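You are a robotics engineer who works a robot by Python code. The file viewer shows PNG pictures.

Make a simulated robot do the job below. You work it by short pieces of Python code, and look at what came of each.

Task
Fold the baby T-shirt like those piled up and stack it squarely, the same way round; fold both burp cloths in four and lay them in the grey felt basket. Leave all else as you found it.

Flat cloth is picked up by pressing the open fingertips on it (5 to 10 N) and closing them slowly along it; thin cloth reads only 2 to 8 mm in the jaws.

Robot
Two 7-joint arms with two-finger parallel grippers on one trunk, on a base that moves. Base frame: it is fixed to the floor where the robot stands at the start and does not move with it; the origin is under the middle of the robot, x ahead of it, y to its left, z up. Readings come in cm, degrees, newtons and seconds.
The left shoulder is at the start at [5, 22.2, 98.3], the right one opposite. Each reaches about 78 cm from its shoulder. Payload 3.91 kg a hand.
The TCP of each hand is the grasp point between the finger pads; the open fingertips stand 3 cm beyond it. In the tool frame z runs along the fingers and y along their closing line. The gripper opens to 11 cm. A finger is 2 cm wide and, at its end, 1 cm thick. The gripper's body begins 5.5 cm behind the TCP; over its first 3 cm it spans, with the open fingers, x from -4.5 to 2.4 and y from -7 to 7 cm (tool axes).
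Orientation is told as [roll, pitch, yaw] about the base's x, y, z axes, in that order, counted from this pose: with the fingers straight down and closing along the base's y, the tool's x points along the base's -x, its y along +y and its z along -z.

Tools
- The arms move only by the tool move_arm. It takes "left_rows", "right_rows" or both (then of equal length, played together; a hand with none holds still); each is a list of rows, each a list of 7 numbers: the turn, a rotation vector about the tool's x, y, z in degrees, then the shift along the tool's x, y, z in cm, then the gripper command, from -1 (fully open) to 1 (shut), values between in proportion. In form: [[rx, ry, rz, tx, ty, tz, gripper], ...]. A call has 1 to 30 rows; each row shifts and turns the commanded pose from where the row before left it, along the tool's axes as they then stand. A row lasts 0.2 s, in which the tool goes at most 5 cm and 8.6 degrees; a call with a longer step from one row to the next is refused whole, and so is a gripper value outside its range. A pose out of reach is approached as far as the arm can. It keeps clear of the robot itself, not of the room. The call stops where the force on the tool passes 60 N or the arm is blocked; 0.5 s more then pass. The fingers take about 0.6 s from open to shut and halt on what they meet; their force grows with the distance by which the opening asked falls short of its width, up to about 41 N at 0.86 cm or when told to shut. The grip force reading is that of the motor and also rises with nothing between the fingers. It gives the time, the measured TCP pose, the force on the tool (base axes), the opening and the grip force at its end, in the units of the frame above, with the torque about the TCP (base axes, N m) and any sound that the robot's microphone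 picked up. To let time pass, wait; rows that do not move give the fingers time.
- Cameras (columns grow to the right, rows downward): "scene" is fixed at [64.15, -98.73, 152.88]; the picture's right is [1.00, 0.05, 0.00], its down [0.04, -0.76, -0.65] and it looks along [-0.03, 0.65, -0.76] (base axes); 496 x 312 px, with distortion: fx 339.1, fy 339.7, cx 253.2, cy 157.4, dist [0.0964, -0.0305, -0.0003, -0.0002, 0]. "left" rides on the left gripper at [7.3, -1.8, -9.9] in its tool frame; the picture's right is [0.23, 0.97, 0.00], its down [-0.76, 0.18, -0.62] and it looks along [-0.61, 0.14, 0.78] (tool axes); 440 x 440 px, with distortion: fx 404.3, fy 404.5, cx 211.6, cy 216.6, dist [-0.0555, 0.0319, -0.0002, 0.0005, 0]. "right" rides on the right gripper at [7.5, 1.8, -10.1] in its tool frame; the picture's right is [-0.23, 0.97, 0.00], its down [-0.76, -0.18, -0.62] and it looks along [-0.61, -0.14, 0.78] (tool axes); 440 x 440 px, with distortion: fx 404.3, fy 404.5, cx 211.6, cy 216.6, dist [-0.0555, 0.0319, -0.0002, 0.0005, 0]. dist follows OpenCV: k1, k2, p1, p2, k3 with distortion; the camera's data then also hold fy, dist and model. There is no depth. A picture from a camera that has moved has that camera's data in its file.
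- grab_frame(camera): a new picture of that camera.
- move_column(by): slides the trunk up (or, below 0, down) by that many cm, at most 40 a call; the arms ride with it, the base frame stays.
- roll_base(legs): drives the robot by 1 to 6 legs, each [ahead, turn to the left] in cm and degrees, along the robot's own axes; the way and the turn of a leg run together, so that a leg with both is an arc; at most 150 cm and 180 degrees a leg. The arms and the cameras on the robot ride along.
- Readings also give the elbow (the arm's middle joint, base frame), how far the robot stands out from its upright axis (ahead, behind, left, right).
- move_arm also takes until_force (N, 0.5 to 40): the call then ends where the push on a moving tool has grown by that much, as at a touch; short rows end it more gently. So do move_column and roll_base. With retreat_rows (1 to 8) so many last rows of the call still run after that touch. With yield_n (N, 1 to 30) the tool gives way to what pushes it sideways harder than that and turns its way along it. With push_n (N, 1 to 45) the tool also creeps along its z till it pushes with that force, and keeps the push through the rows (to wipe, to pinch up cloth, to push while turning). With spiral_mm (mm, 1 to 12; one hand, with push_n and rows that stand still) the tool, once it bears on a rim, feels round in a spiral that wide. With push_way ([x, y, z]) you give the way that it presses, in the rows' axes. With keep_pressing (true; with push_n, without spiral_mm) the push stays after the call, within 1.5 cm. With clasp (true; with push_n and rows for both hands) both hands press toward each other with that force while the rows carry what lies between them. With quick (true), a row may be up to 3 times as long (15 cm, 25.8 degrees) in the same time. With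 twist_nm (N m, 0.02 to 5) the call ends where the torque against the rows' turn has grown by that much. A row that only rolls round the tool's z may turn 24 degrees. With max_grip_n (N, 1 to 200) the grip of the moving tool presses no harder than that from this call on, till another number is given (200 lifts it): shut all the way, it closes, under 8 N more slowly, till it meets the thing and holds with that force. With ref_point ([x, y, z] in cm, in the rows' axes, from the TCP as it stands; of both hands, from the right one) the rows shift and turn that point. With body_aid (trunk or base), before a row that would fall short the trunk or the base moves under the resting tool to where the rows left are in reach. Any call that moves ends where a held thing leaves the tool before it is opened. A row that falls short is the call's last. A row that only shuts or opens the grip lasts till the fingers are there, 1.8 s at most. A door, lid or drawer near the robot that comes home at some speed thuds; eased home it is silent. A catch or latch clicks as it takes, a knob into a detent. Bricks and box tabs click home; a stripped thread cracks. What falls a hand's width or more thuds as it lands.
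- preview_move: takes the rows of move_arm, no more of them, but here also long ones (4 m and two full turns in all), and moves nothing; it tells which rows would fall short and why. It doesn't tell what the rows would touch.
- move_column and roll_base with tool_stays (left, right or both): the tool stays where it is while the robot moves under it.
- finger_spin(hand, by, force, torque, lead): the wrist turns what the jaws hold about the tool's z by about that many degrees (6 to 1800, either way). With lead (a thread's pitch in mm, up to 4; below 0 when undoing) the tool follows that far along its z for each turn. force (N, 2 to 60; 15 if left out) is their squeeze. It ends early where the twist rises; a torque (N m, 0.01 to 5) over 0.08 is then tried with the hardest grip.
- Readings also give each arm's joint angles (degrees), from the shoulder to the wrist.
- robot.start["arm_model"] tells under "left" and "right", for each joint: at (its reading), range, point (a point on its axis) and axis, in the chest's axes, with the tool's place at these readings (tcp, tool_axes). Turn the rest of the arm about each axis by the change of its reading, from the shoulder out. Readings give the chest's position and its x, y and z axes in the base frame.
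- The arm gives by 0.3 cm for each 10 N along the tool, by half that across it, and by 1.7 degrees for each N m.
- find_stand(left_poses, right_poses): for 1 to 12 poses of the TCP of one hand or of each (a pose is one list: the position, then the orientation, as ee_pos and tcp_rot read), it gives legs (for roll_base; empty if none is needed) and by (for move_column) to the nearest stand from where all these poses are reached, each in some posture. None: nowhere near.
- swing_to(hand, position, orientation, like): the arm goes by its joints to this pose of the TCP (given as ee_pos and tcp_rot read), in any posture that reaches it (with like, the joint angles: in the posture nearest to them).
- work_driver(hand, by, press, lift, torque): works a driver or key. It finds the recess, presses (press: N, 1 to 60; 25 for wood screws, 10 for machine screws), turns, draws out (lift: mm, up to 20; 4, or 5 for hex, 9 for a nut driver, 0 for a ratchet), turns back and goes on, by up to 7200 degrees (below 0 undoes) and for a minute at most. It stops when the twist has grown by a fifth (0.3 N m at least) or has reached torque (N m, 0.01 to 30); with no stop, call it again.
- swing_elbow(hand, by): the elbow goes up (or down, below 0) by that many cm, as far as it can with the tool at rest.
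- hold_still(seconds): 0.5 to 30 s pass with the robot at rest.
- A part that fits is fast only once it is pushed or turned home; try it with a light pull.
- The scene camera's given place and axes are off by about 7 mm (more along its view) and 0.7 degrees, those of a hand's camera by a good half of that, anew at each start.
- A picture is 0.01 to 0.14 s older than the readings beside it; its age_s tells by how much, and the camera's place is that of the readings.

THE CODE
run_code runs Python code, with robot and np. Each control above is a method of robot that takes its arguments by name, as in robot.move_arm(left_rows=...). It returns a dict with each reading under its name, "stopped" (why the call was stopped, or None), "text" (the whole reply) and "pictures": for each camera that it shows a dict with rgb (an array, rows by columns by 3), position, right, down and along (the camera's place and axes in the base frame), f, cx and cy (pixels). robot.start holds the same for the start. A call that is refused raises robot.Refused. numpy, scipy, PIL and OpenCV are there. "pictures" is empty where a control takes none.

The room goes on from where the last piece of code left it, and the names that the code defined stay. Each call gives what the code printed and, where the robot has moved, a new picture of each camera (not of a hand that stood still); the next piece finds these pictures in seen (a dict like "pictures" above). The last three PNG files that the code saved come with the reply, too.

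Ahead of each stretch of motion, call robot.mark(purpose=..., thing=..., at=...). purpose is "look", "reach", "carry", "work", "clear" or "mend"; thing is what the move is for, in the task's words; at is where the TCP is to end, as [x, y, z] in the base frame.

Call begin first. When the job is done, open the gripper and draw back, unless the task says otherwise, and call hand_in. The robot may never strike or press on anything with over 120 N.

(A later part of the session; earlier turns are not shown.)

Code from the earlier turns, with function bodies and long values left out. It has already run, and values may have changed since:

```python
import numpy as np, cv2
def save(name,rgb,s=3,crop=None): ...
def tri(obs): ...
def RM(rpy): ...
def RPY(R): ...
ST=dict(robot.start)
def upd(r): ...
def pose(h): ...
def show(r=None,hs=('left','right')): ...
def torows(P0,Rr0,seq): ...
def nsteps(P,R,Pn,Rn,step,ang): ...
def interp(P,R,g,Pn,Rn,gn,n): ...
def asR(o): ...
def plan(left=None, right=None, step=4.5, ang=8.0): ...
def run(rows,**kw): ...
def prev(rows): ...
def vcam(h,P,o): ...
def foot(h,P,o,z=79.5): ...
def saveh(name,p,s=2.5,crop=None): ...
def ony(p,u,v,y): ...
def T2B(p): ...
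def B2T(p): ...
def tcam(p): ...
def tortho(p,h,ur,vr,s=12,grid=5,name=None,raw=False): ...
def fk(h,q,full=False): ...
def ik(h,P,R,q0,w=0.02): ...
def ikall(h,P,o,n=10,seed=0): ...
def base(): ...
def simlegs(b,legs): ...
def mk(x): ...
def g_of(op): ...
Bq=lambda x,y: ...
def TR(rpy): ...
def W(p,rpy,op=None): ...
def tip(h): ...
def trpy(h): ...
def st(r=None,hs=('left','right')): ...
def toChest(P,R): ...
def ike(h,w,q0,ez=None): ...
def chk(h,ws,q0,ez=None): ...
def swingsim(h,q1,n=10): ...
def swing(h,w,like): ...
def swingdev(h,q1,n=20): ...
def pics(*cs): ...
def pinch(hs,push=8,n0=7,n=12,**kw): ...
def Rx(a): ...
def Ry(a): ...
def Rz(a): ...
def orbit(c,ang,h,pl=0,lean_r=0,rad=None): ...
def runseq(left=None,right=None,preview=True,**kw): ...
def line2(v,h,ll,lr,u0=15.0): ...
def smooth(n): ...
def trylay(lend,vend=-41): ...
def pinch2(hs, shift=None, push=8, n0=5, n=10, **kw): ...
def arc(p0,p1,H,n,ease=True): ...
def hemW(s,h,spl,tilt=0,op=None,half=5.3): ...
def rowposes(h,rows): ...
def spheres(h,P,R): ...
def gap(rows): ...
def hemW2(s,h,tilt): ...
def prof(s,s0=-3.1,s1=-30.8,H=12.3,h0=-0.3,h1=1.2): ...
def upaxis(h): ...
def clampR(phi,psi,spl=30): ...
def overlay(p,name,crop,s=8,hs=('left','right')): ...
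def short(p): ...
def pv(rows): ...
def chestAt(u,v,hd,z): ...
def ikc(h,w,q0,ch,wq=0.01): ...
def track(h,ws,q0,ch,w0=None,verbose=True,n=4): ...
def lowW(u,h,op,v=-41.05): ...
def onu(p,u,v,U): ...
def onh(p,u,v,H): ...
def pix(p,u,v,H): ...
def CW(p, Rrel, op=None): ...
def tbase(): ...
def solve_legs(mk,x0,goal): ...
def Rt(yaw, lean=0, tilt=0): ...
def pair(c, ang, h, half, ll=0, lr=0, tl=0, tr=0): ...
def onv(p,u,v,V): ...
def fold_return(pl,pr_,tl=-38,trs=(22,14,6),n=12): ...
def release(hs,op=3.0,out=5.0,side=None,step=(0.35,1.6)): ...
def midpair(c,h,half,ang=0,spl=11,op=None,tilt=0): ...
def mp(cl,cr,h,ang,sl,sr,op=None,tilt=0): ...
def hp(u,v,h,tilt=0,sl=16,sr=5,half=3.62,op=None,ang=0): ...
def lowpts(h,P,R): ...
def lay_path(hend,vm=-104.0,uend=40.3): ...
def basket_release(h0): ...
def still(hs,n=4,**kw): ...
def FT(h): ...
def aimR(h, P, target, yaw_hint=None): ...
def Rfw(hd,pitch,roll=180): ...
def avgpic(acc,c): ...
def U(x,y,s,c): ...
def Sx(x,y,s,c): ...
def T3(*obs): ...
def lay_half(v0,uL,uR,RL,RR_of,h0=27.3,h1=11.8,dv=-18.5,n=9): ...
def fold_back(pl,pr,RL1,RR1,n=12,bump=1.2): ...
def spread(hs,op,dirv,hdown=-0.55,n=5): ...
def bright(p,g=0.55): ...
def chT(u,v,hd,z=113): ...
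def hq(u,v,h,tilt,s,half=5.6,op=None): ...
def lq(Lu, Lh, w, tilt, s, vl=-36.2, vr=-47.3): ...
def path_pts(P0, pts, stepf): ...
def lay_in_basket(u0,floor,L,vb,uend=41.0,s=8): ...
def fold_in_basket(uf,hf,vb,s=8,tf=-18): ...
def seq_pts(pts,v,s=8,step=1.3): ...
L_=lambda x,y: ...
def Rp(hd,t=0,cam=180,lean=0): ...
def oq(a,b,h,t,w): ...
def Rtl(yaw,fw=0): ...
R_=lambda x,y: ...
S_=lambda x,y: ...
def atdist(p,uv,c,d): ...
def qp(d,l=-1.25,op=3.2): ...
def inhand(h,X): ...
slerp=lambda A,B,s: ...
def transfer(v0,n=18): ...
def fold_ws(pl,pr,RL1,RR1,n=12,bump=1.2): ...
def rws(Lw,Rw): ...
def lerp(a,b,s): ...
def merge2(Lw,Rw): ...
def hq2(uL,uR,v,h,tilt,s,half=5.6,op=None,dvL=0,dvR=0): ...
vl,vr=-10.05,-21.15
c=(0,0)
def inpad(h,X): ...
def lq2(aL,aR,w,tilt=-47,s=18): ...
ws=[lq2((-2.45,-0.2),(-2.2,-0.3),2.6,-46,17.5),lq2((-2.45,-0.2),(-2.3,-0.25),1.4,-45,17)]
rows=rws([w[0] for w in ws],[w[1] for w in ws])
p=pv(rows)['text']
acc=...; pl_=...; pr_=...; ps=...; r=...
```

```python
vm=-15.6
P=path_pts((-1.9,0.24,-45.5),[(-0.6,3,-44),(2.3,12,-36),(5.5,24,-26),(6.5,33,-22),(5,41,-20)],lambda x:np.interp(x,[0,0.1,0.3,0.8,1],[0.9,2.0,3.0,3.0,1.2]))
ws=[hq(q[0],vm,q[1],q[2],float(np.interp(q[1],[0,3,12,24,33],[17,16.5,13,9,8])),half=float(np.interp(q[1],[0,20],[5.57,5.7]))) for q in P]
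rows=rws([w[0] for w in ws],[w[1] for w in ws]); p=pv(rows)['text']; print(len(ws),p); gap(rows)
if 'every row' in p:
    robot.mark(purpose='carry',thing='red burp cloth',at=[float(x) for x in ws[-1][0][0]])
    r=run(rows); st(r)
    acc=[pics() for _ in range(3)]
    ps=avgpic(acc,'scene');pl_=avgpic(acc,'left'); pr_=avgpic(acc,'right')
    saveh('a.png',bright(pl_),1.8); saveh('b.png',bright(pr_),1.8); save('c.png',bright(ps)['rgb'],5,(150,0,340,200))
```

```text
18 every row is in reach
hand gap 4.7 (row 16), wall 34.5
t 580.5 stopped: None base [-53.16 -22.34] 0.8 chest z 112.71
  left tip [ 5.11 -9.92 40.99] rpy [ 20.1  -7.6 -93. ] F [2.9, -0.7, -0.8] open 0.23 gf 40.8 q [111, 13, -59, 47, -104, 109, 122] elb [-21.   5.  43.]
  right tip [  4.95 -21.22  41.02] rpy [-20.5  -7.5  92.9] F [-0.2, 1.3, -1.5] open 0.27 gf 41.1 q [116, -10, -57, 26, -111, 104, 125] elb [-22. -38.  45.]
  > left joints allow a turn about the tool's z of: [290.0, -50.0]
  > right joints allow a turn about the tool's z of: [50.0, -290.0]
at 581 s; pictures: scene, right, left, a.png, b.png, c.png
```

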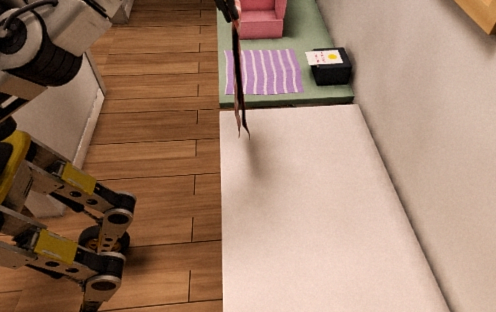

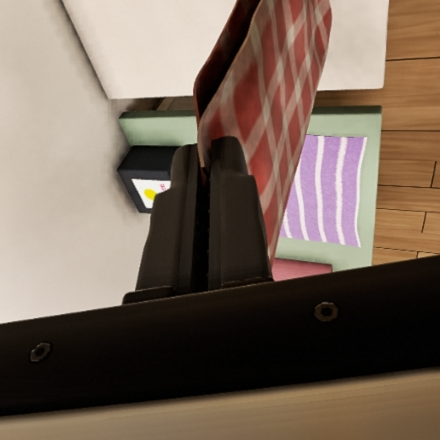

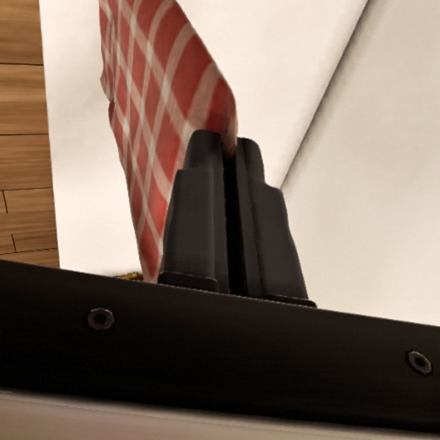

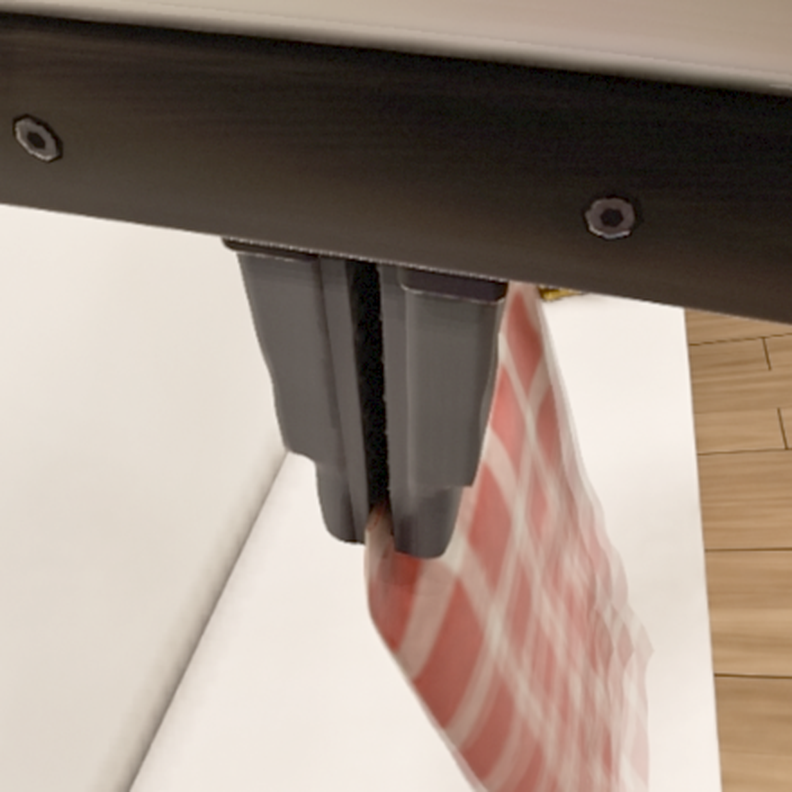

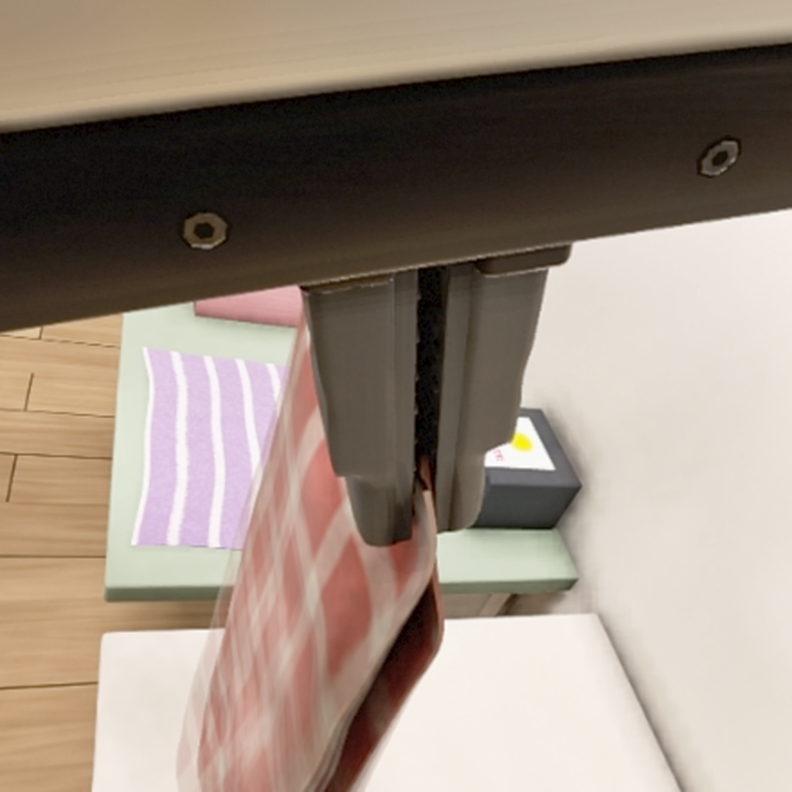

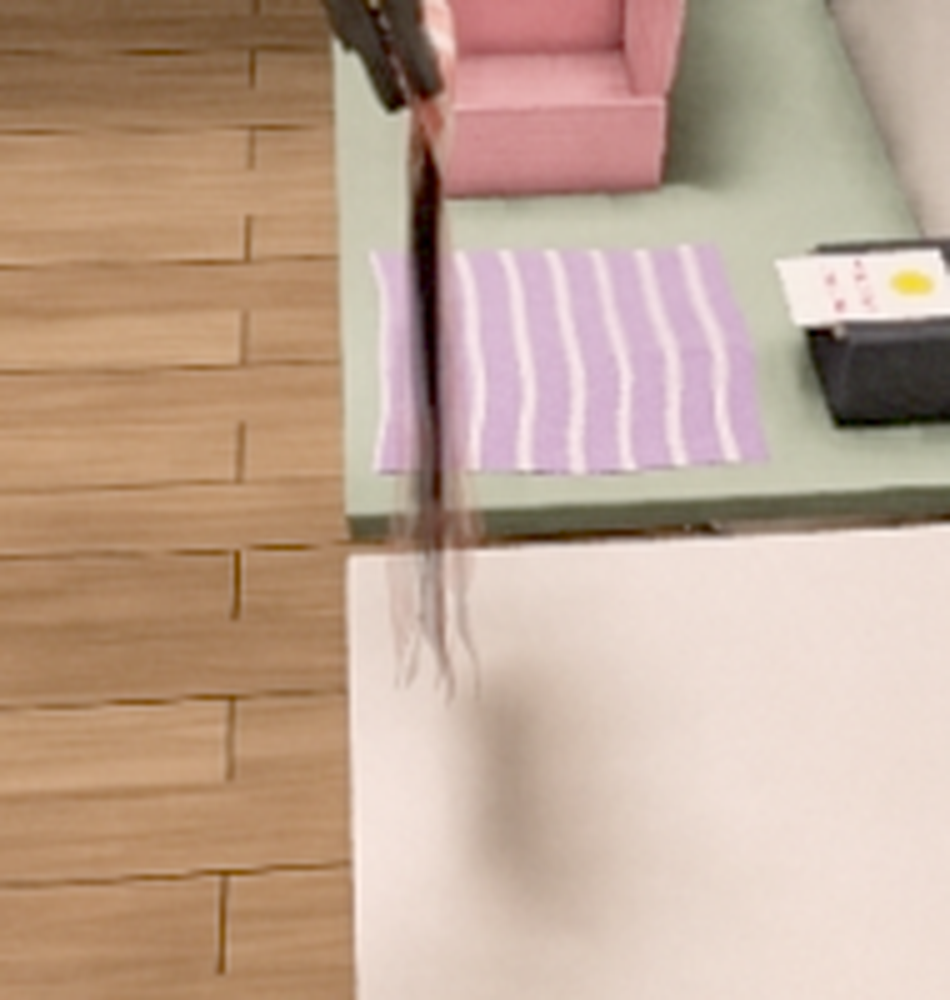

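```python
legs=solve_legs(lambda x:[[18,x[0]],[x[1],0],[12,x[2]]],[-80,40,80],[-25.2,-102.6,0]); print(legs)
if isinstance(legs,tuple): legs=legs[0]
u,v,hd=-53.16,-22.34,0.8
for a,t in legs:
    for i in range(6):
        for j in range(10):
            hd+=t/120; u+=a/60*np.cos(np.radians(hd)); v+=a/60*np.sin(np.radians(hd)); hd+=t/120
        c_,s_=np.cos(np.radians(hd)),np.sin(np.radians(hd))
        print(round(u,1),round(v,1),round(hd),' hands',round(u+58.3*c_-6*s_,1),round(v+58.3*s_+6*c_,1))
print({k:ST[k] for k in ST if 'stands' in k})
p=pics('scene')['scene']; save('a.png',p['rgb'],2.4)
```

```text
[[18.0, -84.0], [62.6, 0.0], [12.0, 83.2]] 
 [[ -40.8   -33.16  -83.2 ]
 [ -33.39  -95.32  -83.2 ]
 [ -25.18 -102.6     0.  ]]
[[18.0, -84.0], [62.6, 0.0], [12.0, 83.2]]
-50.2 -22.7 -13  hands 7.9 -30.1
-47.4 -23.7 -27  hands 7.2 -45.0
-44.9 -25.4 -41  hands 2.9 -59.3
-42.9 -27.6 -55  hands -4.7 -72.1
-41.5 -30.3 -69  hands -15.2 -82.6
-40.8 -33.2 -83  hands -27.9 -90.3
-39.6 -43.5 -83  hands -26.7 -100.7
-38.3 -53.9 -83  hands -25.5 -111.1
-37.1 -64.2 -83  hands -24.2 -121.4
-35.9 -74.6 -83  hands -23.0 -131.8
-34.6 -85.0 -83  hands -21.8 -142.1
-33.4 -95.3 -83  hands -20.5 -152.5
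-32.9 -97.3 -69  hands -6.7 -149.7
-32.0 -99.0 -55  hands 6.0 -143.7
-30.7 -100.5 -42  hands 16.9 -134.7
-29.0 -101.7 -28  hands 25.4 -123.5
-27.2 -102.4 -14  hands 30.9 -110.5
-25.2 -102.6 0  hands 33.1 -96.6
{'stands out': [61.0, 29.0, 34.0, 29.0]}
at 582 s; pictures: a.png
```

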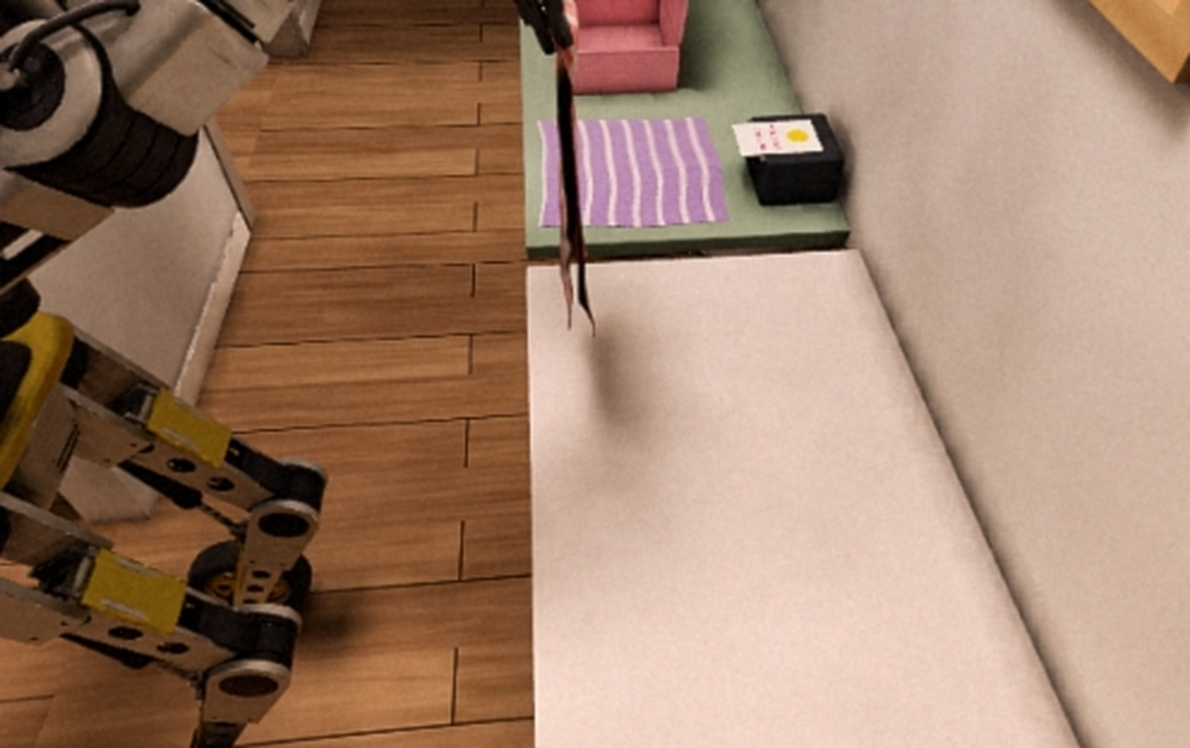

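```python
robot.mark(purpose='carry',thing='red burp cloth',at=[float(x) for x in T2B([33,-96.6,44])])
r=upd(robot.roll_base(legs=legs)); st(r)
acc=[pics() for _ in range(1)]
ps=avgpic(acc,'scene');pl_=avgpic(acc,'left'); pr_=avgpic(acc,'right')
saveh('a.png',bright(pl_),2); saveh('b.png',bright(pr_),2)
```

```text
t 592.6 stopped: None base [ -25.53 -102.87] -0.3 chest z 112.71
  left tip [ 33.11 -91.22  41.  ] rpy [ 20.1  -7.6 -93.3] F [1.0, -0.7, -1.5] open 0.27 gf 41.3 q [111, 13, -59, 47, -104, 109, 123] elb [  7. -76.  43.]
  right tip [  32.79 -102.53   41.03] rpy [-20.2  -7.6  92.3] F [0.6, 1.4, -0.4] open 0.27 gf 40.7 q [116, -10, -57, 25, -110, 104, 124] elb [   5. -119.   45.]
at 593 s; pictures: scene, right, left, a.png, b.png
```

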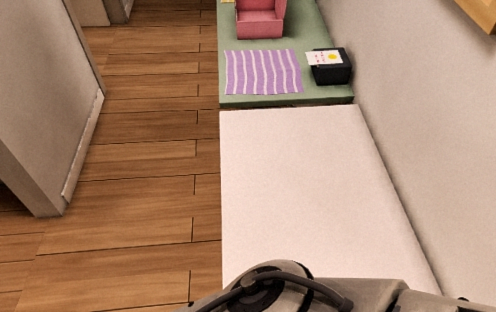

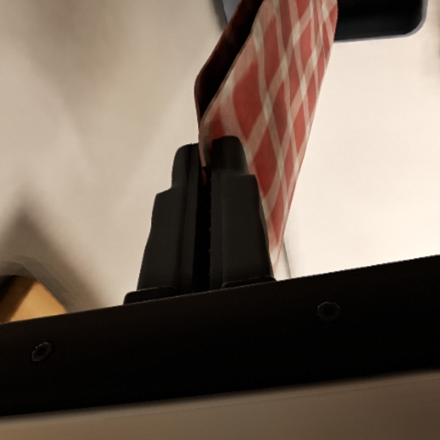

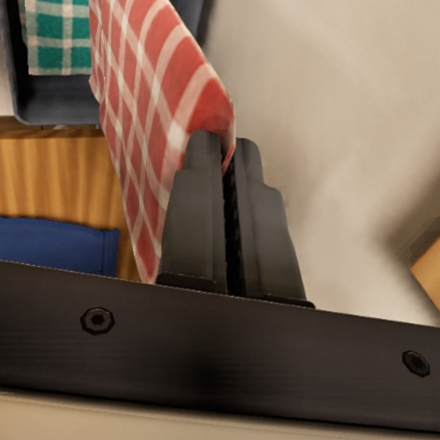

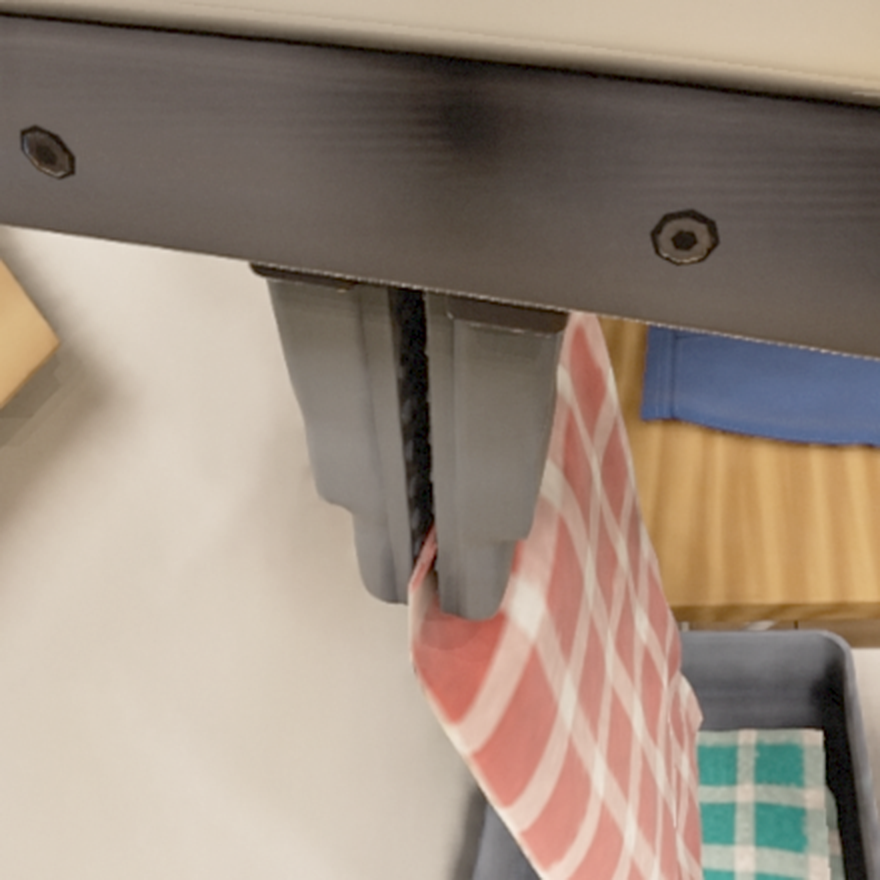

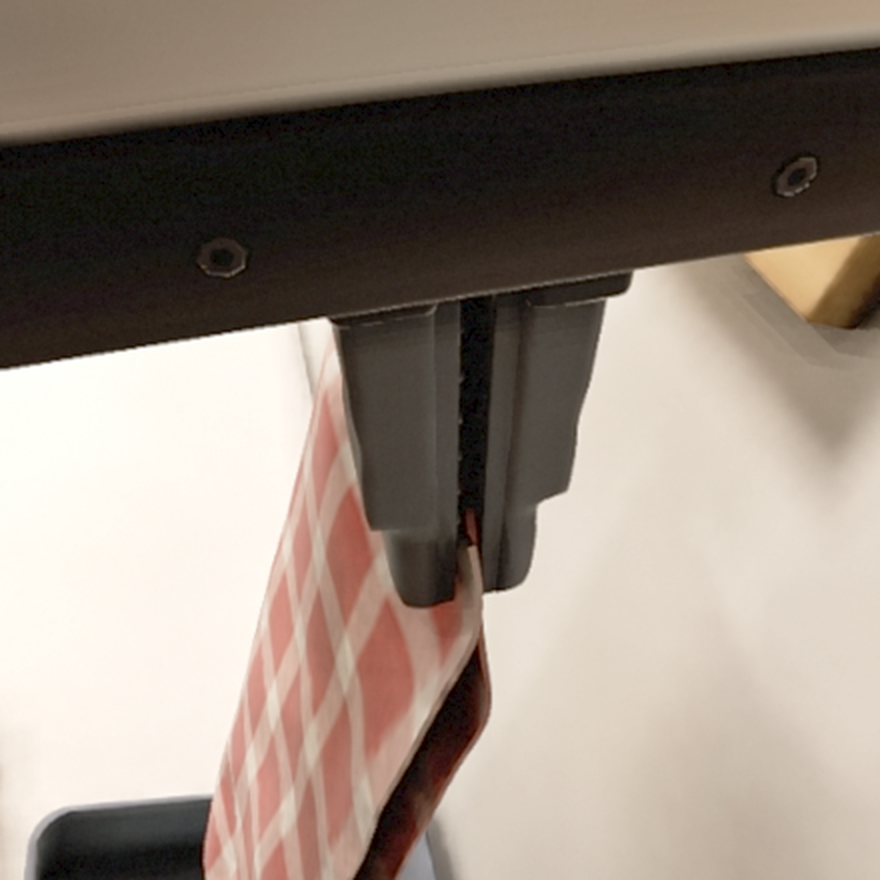

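```python
acc=[pics('left','right') for _ in range(3)]
pl_=acc[-1]['left']; pr_=acc[-1]['right']
tortho(bright(pl_),6.3,(18,48),(-122,-92),26,2,'a.png')
tortho(bright(pl_),0.4,(18,48),(-122,-92),26,2,'b.png')
tortho(bright(pr_),6.3,(18,48),(-108,-78),26,2,'c.png')
```

```text
at 593 s; pictures: a.png, b.png, c.png
```

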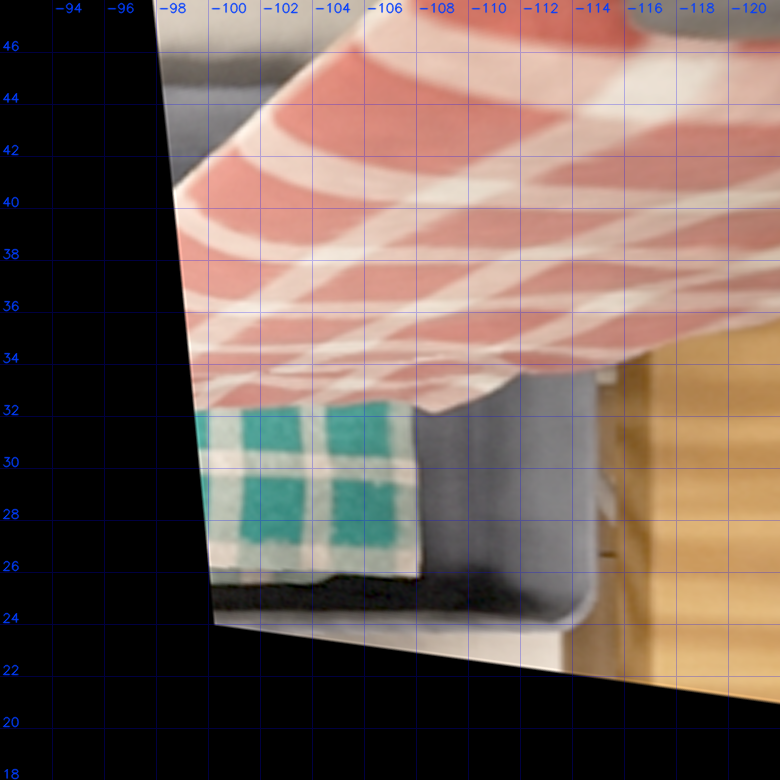

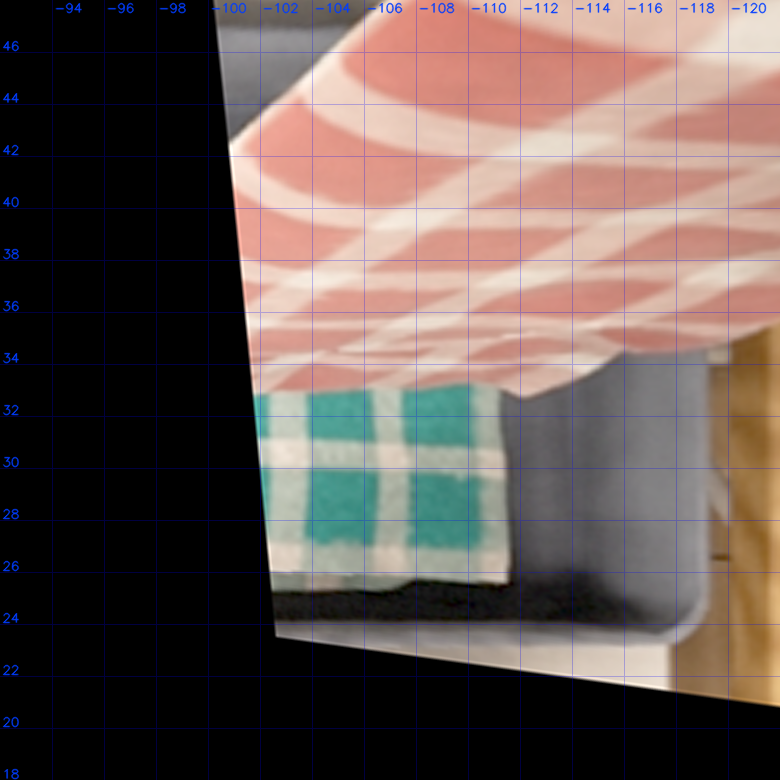

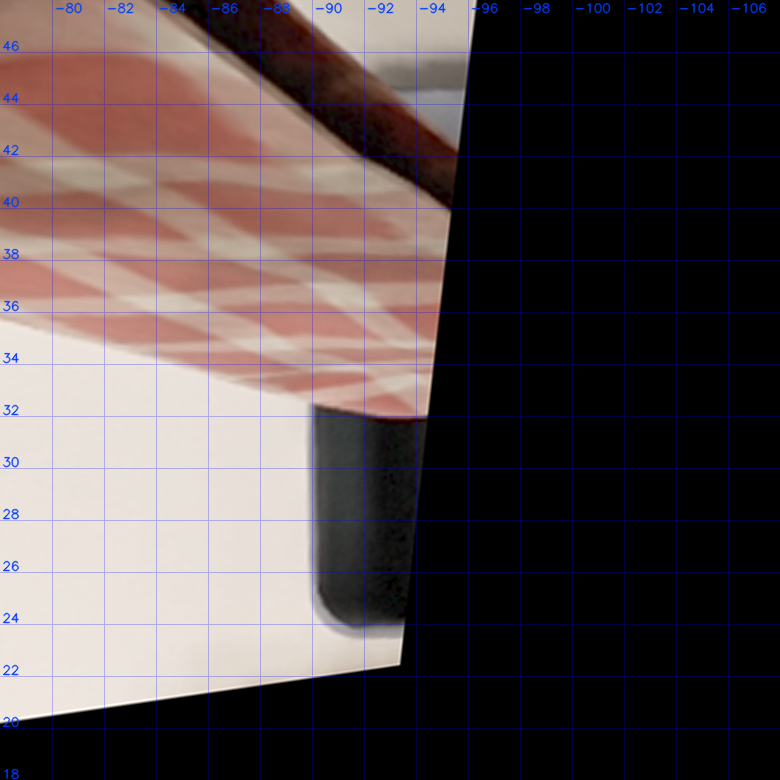

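```python
for xy in [(570,330),(594,336)]:
    print(onv(p,xy[0]/2.4-0.5,xy[1]/2.4-0.5,-23.3))
def lay2(u0,ht,vb,uend=41.0,drop=17.0,s=8,half=5.7):
    tl_,tr_=tip('left'),tip('right'); v0=(tl_[1]+tr_[1])/2
    pts=[(u0+1.6,ht+5.8,-18),(u0,ht+2.0,-16),(u0+0.7,ht+0.4,-16),(u0+3.6,ht-1.5,-18),(u0+6.6,ht-4.6,-21),(u0+10,ht-8.5,-25),(uend-1.6,ht-12.9,-28.5),(uend,ht-drop,-30)]
    Q=path_pts(((tl_[0]+tr_[0])/2,(tl_[2]+tr_[2])/2,-20),pts,lambda x:np.interp(x,[0,0.1,0.25,0.36,0.5,0.85,1],[0.6,1.3,1.1,1.1,2.0,2.0,1.0]))
    n1=sum(q[1]>ht+3 for q in Q); sm=smooth(n1)
    return [hq(q[0],v0+(vb-v0)*(sm[i] if i<n1 else 1),q[1],q[2],s,half=half) for i,q in enumerate(Q)]
ws=lay2(26.0,30.1,-103.0)
rows=rws([w[0] for w in ws],[w[1] for w in ws]); print(len(ws),pv(rows)['text']); gap(rows)
for w in ws: print((B2T(w[0][0]+3*w[0][1][:,2])+B2T(w[1][0]+3*w[1][1][:,2])).round(1)/2)
```

```text
[  5.01 -23.3   11.26]
[  7.5  -23.3   10.16]
26 every row is in reach
hand gap 4.7 (row 23), wall 1.6
[ 32.4  -97.05  40.7 ]
[ 31.75 -97.45  40.25]
[ 31.05 -98.15  39.7 ]
[ 30.25 -99.    39.05]
[ 29.35 -99.95  38.2 ]
[  28.55 -100.9    37.25]
[  27.85 -101.75   36.3 ]
[  27.25 -102.4    35.35]
[  26.65 -102.85   34.3 ]
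[  26.2  -103.     33.25]
[  26.  -103.    32.2]
[  26.3  -103.     31.15]
[  26.9  -103.     30.25]
[  27.9 -103.    29.6]
[  29.2 -103.    28.9]
[  30.45 -103.     27.8 ]
[  31.8 -103.    26.4]
[  33.15 -103.     24.9 ]
[  34.5 -103.    23.4]
[  35.8  -103.     21.85]
[  37.1  -103.     20.35]
[  38.35 -103.     18.75]
[  39.45 -103.     17.1 ]
[  40.2 -103.    15.5]
[  40.7  -103.     14.15]
[  41.  -103.    13.1]
at 593 s; pictures: scene
```

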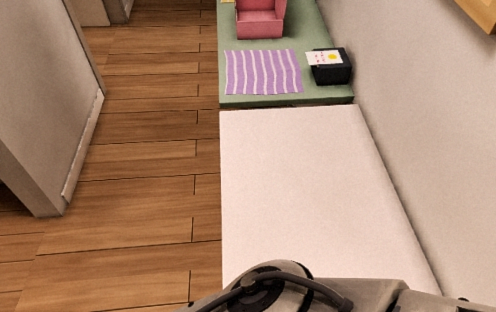

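```python
ws=lay2(25.5,30.3,-103.0,drop=17.2)
rows=rws([w[0] for w in ws],[w[1] for w in ws]); pt=pv(rows)['text']; print(len(ws),pt); gap(rows)
if 'every row' in pt:
    robot.mark(purpose='carry',thing='red burp cloth',at=[float(x) for x in ws[-1][0][0]])
    r=run(rows); st(r)
    acc=[pics('left','right') for _ in range(3)]
    pl_=avgpic(acc,'left'); pr_=avgpic(acc,'right')
    tortho(bright(pl_),0.8,(22,46),(-116,-90),30,2,'a.png')
    tortho(bright(pr_),0.8,(22,46),(-116,-90),30,2,'b.png')
```

```text
27 every row is in reach
hand gap 4.7 (row 1), wall 1.6
t 599.0 stopped: None base [ -25.53 -102.86] -0.3 chest z 112.66
  left tip [ 40.97 -97.29  13.06] rpy [ 29.8  -7.1 -94. ] F [2.1, -0.7, -1.9] open 0.23 gf 41.8 q [88, 16, -84, 62, -110, 67, 137] elb [  9. -75.  31.]
  right tip [  41.01 -108.62   13.05] rpy [-29.9  -6.8  94.3] F [-1.9, 1.5, 0.5] open 0.27 gf 40.8 q [86, 15, -82, 61, -112, 68, 136] elb [   9. -131.   30.]
  > left joints allow a turn about the tool's z of: [310.0, -40.0]
  > right joints allow a turn about the tool's z of: [40.0, -310.0]
at 599 s; pictures: scene, right, left, a.png, b.png
```

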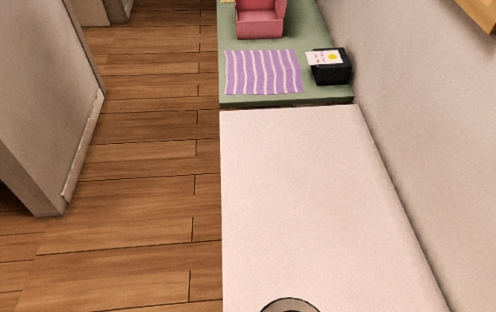

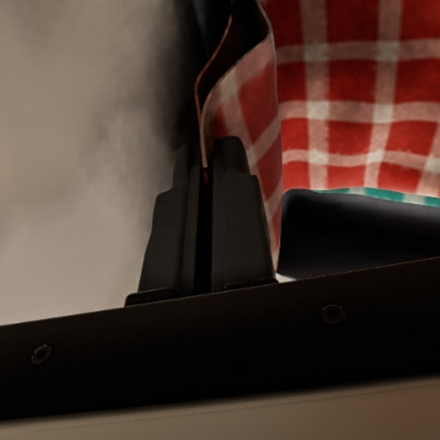

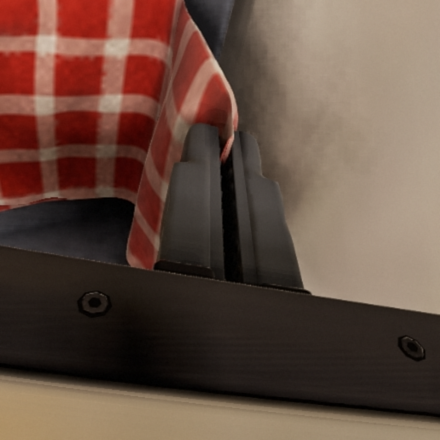

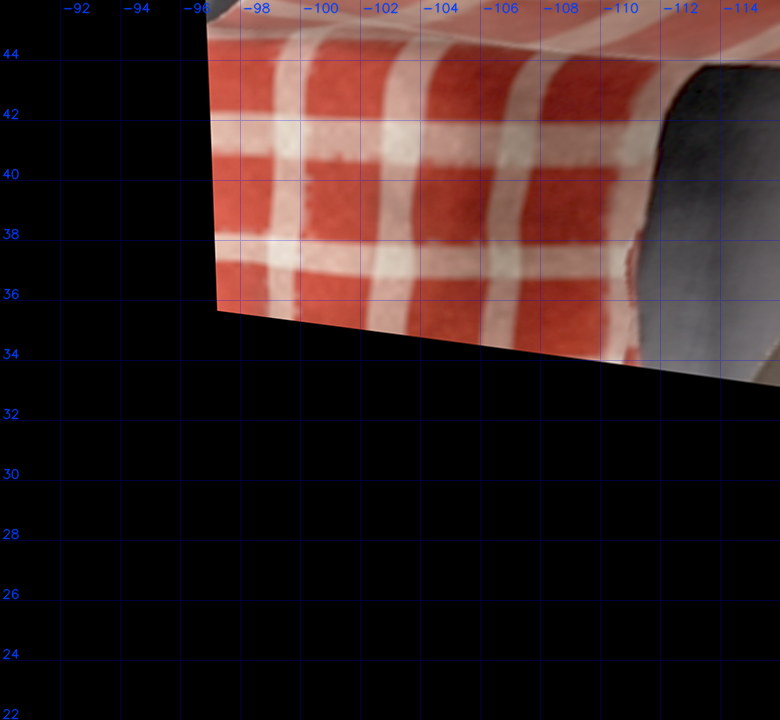

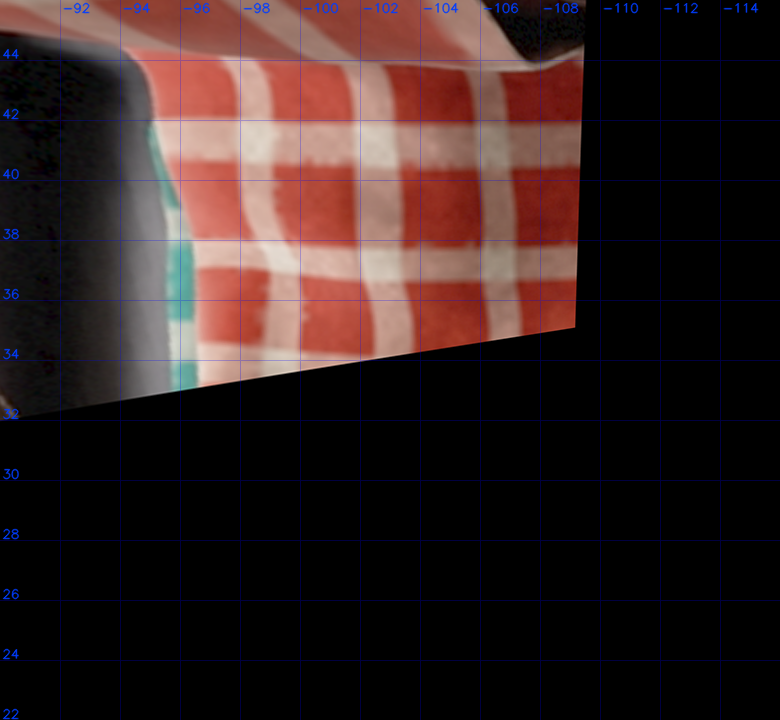

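```python
vb=-103.2
pts=[(38.2,10.4,-27),(34.5,7.2,-21),(31.5,4.8,-15),(29.9,3.9,-11)]
Q=path_pts((41.0,13.05,-30),pts,lambda x:np.interp(x,[0,0.15,0.8,1],[0.7,1.6,1.5,0.7]))
ws=[hq(q[0],-102.95+(vb+102.95)*(i+1)/len(Q),q[1],q[2],8,half=5.7) for i,q in enumerate(Q)]
rows=rws([w[0] for w in ws],[w[1] for w in ws]); pt=pv(rows)['text']; print(len(ws),pt); gap(rows)
if 'every row' in pt:
    robot.mark(purpose='work',thing='red burp cloth',at=[float(x) for x in ws[-1][0][0]])
    r=run(rows); st(r)
    acc=[pics('left','right') for _ in range(3)]
    pl_=avgpic(acc,'left'); pr_=avgpic(acc,'right')
    tortho(bright(pl_),1.2,(22,46),(-116,-90),30,2,'a.png')
    tortho(bright(pr_),1.2,(22,46),(-116,-90),30,2,'b.png')
    saveh('c.png',bright(pr_),2)
```

```text
11 every row is in reach
hand gap 4.7 (row 2), wall 2.0
t 601.9 stopped: None base [ -25.53 -102.86] -0.3 chest z 113.2
  left tip [ 29.96 -97.51   3.81] rpy [ 11.6  -7.8 -91.7] F [2.2, 0.2, -0.9] open 0.27 gf 41.1 q [79, 21, -87, 77, -104, 74, 145] elb [  8. -72.  27.]
  right tip [  29.97 -108.86    3.85] rpy [-11.7  -8.1  91.2] F [0.5, 1.3, -1.1] open 0.27 gf 41.1 q [77, 21, -84, 77, -107, 76, 145] elb [   7. -134.   26.]
  > left joints allow a turn about the tool's z of: [310.0, -30.0]
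  > right joints allow a turn about the tool's z of: [30.0, -310.0]
at 602 s; pictures: scene, right, left, a.png, b.png, c.png
```

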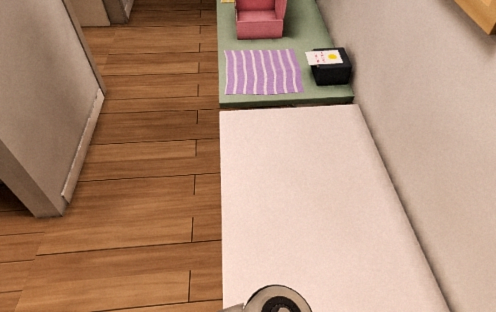

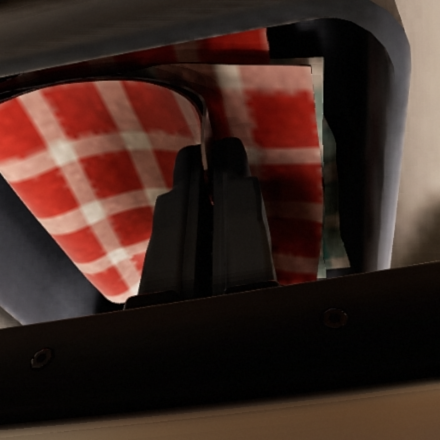

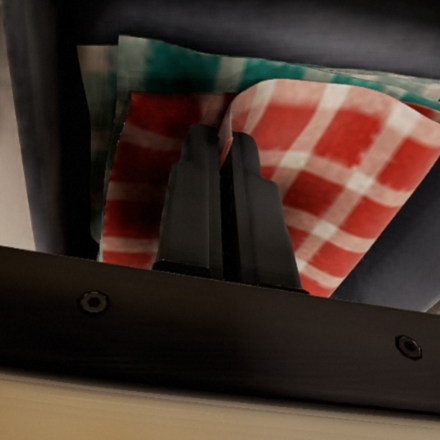

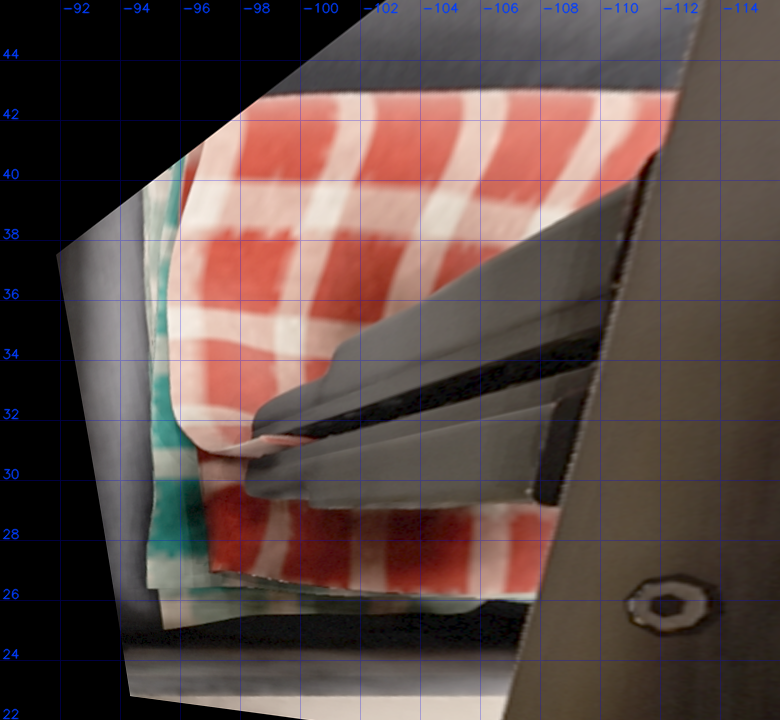

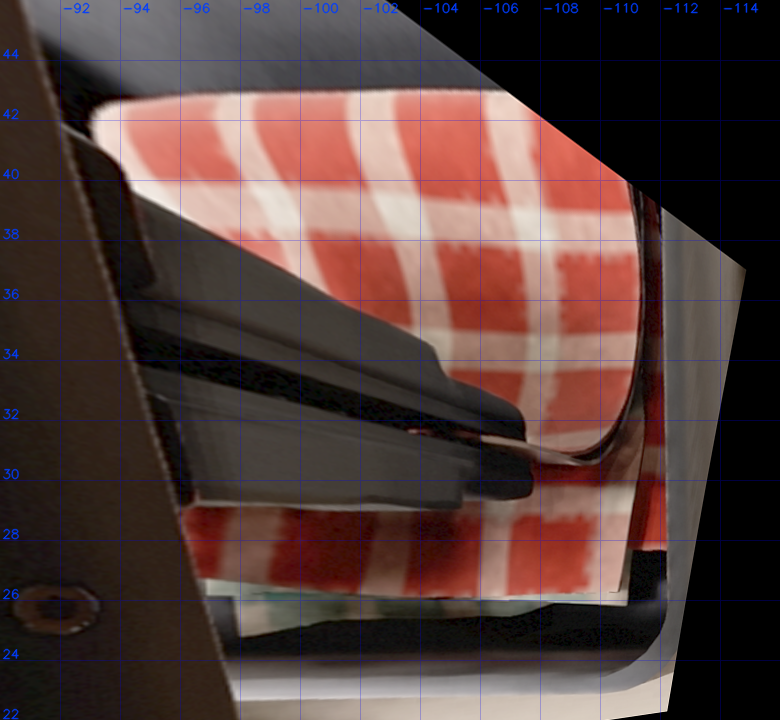

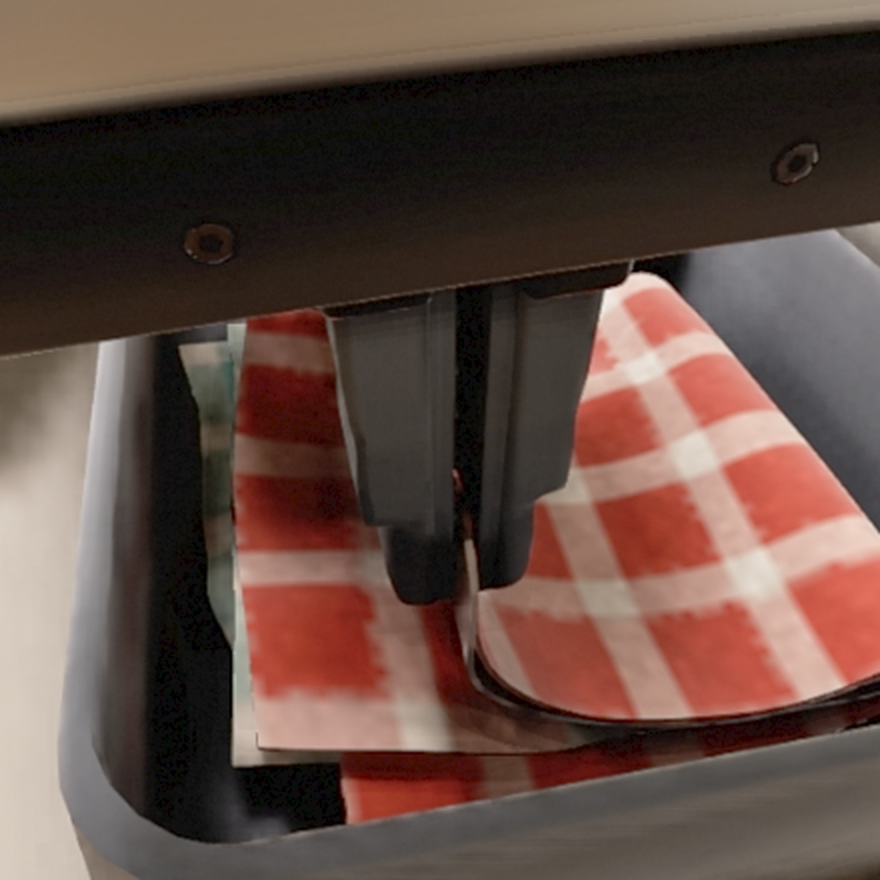

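```python
seq=[(29.6,3.9,-11,8,5.7,1.4),(29.2,4.2,-11,8,5.7,2.8),(28.6,4.9,-10.5,8,5.7,2.8),(28.1,5.9,-10,8,5.7,2.8),(28.0,7.2,-9,7.5,5.7,2.8),(28.5,9.2,-7.5,7,5.8,3.6),(29.3,11.6,-6,6,6.0,4.6),(30.1,14,-4.5,5,6.3,5.6),(30.6,15.6,-3.5,4.5,6.5,6.4),(30.8,16.3,-3,4,6.6,7)]
ws=[hq(u,vb,h,t,s,half=hf,op=op) for u,h,t,s,hf,op in seq]
rows=rws([w[0] for w in ws],[w[1] for w in ws]); pt=pv(rows)['text']; print(len(ws),pt); gap(rows)
if 'every row' in pt:
    robot.mark(purpose='clear',thing='red burp cloth',at=[float(x) for x in ws[-1][0][0]])
    r=run(rows); st(r)
    acc=[pics('left','right') for _ in range(3)]
    pl_=avgpic(acc,'left'); pr_=avgpic(acc,'right')
    tortho(bright(pl_),1.4,(22,46),(-116,-90),30,2,'a.png')
    tortho(bright(pr_),1.4,(22,46),(-116,-90),30,2,'b.png')
    saveh('c.png',bright(pr_),2)
```

```text
10 every row is in reach
hand gap 4.6 (row 5), wall 6.5
t 604.3 stopped: None base [ -25.53 -102.86] -0.3 chest z 113.2
  left tip [ 30.82 -96.51  16.38] rpy [  2.9  -4.  -90.2] F [0.4, 0.7, -1.2] open 6.94 gf 0.0 q [92, 14, -81, 62, -92, 94, 137] elb [  9. -75.  34.]
  right tip [  30.79 -109.72   16.32] rpy [-2.8 -3.9 90.3] F [0.3, -0.4, -1.3] open 6.98 gf 0.1 q [91, 14, -79, 61, -94, 96, 137] elb [   9. -131.   33.]
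  > left joints allow a turn about the tool's z of: [310.0, -30.0]
  > right joints allow a turn about the tool's z of: [30.0, -300.0]
at 604 s; pictures: scene, right, left, a.png, b.png, c.png
```

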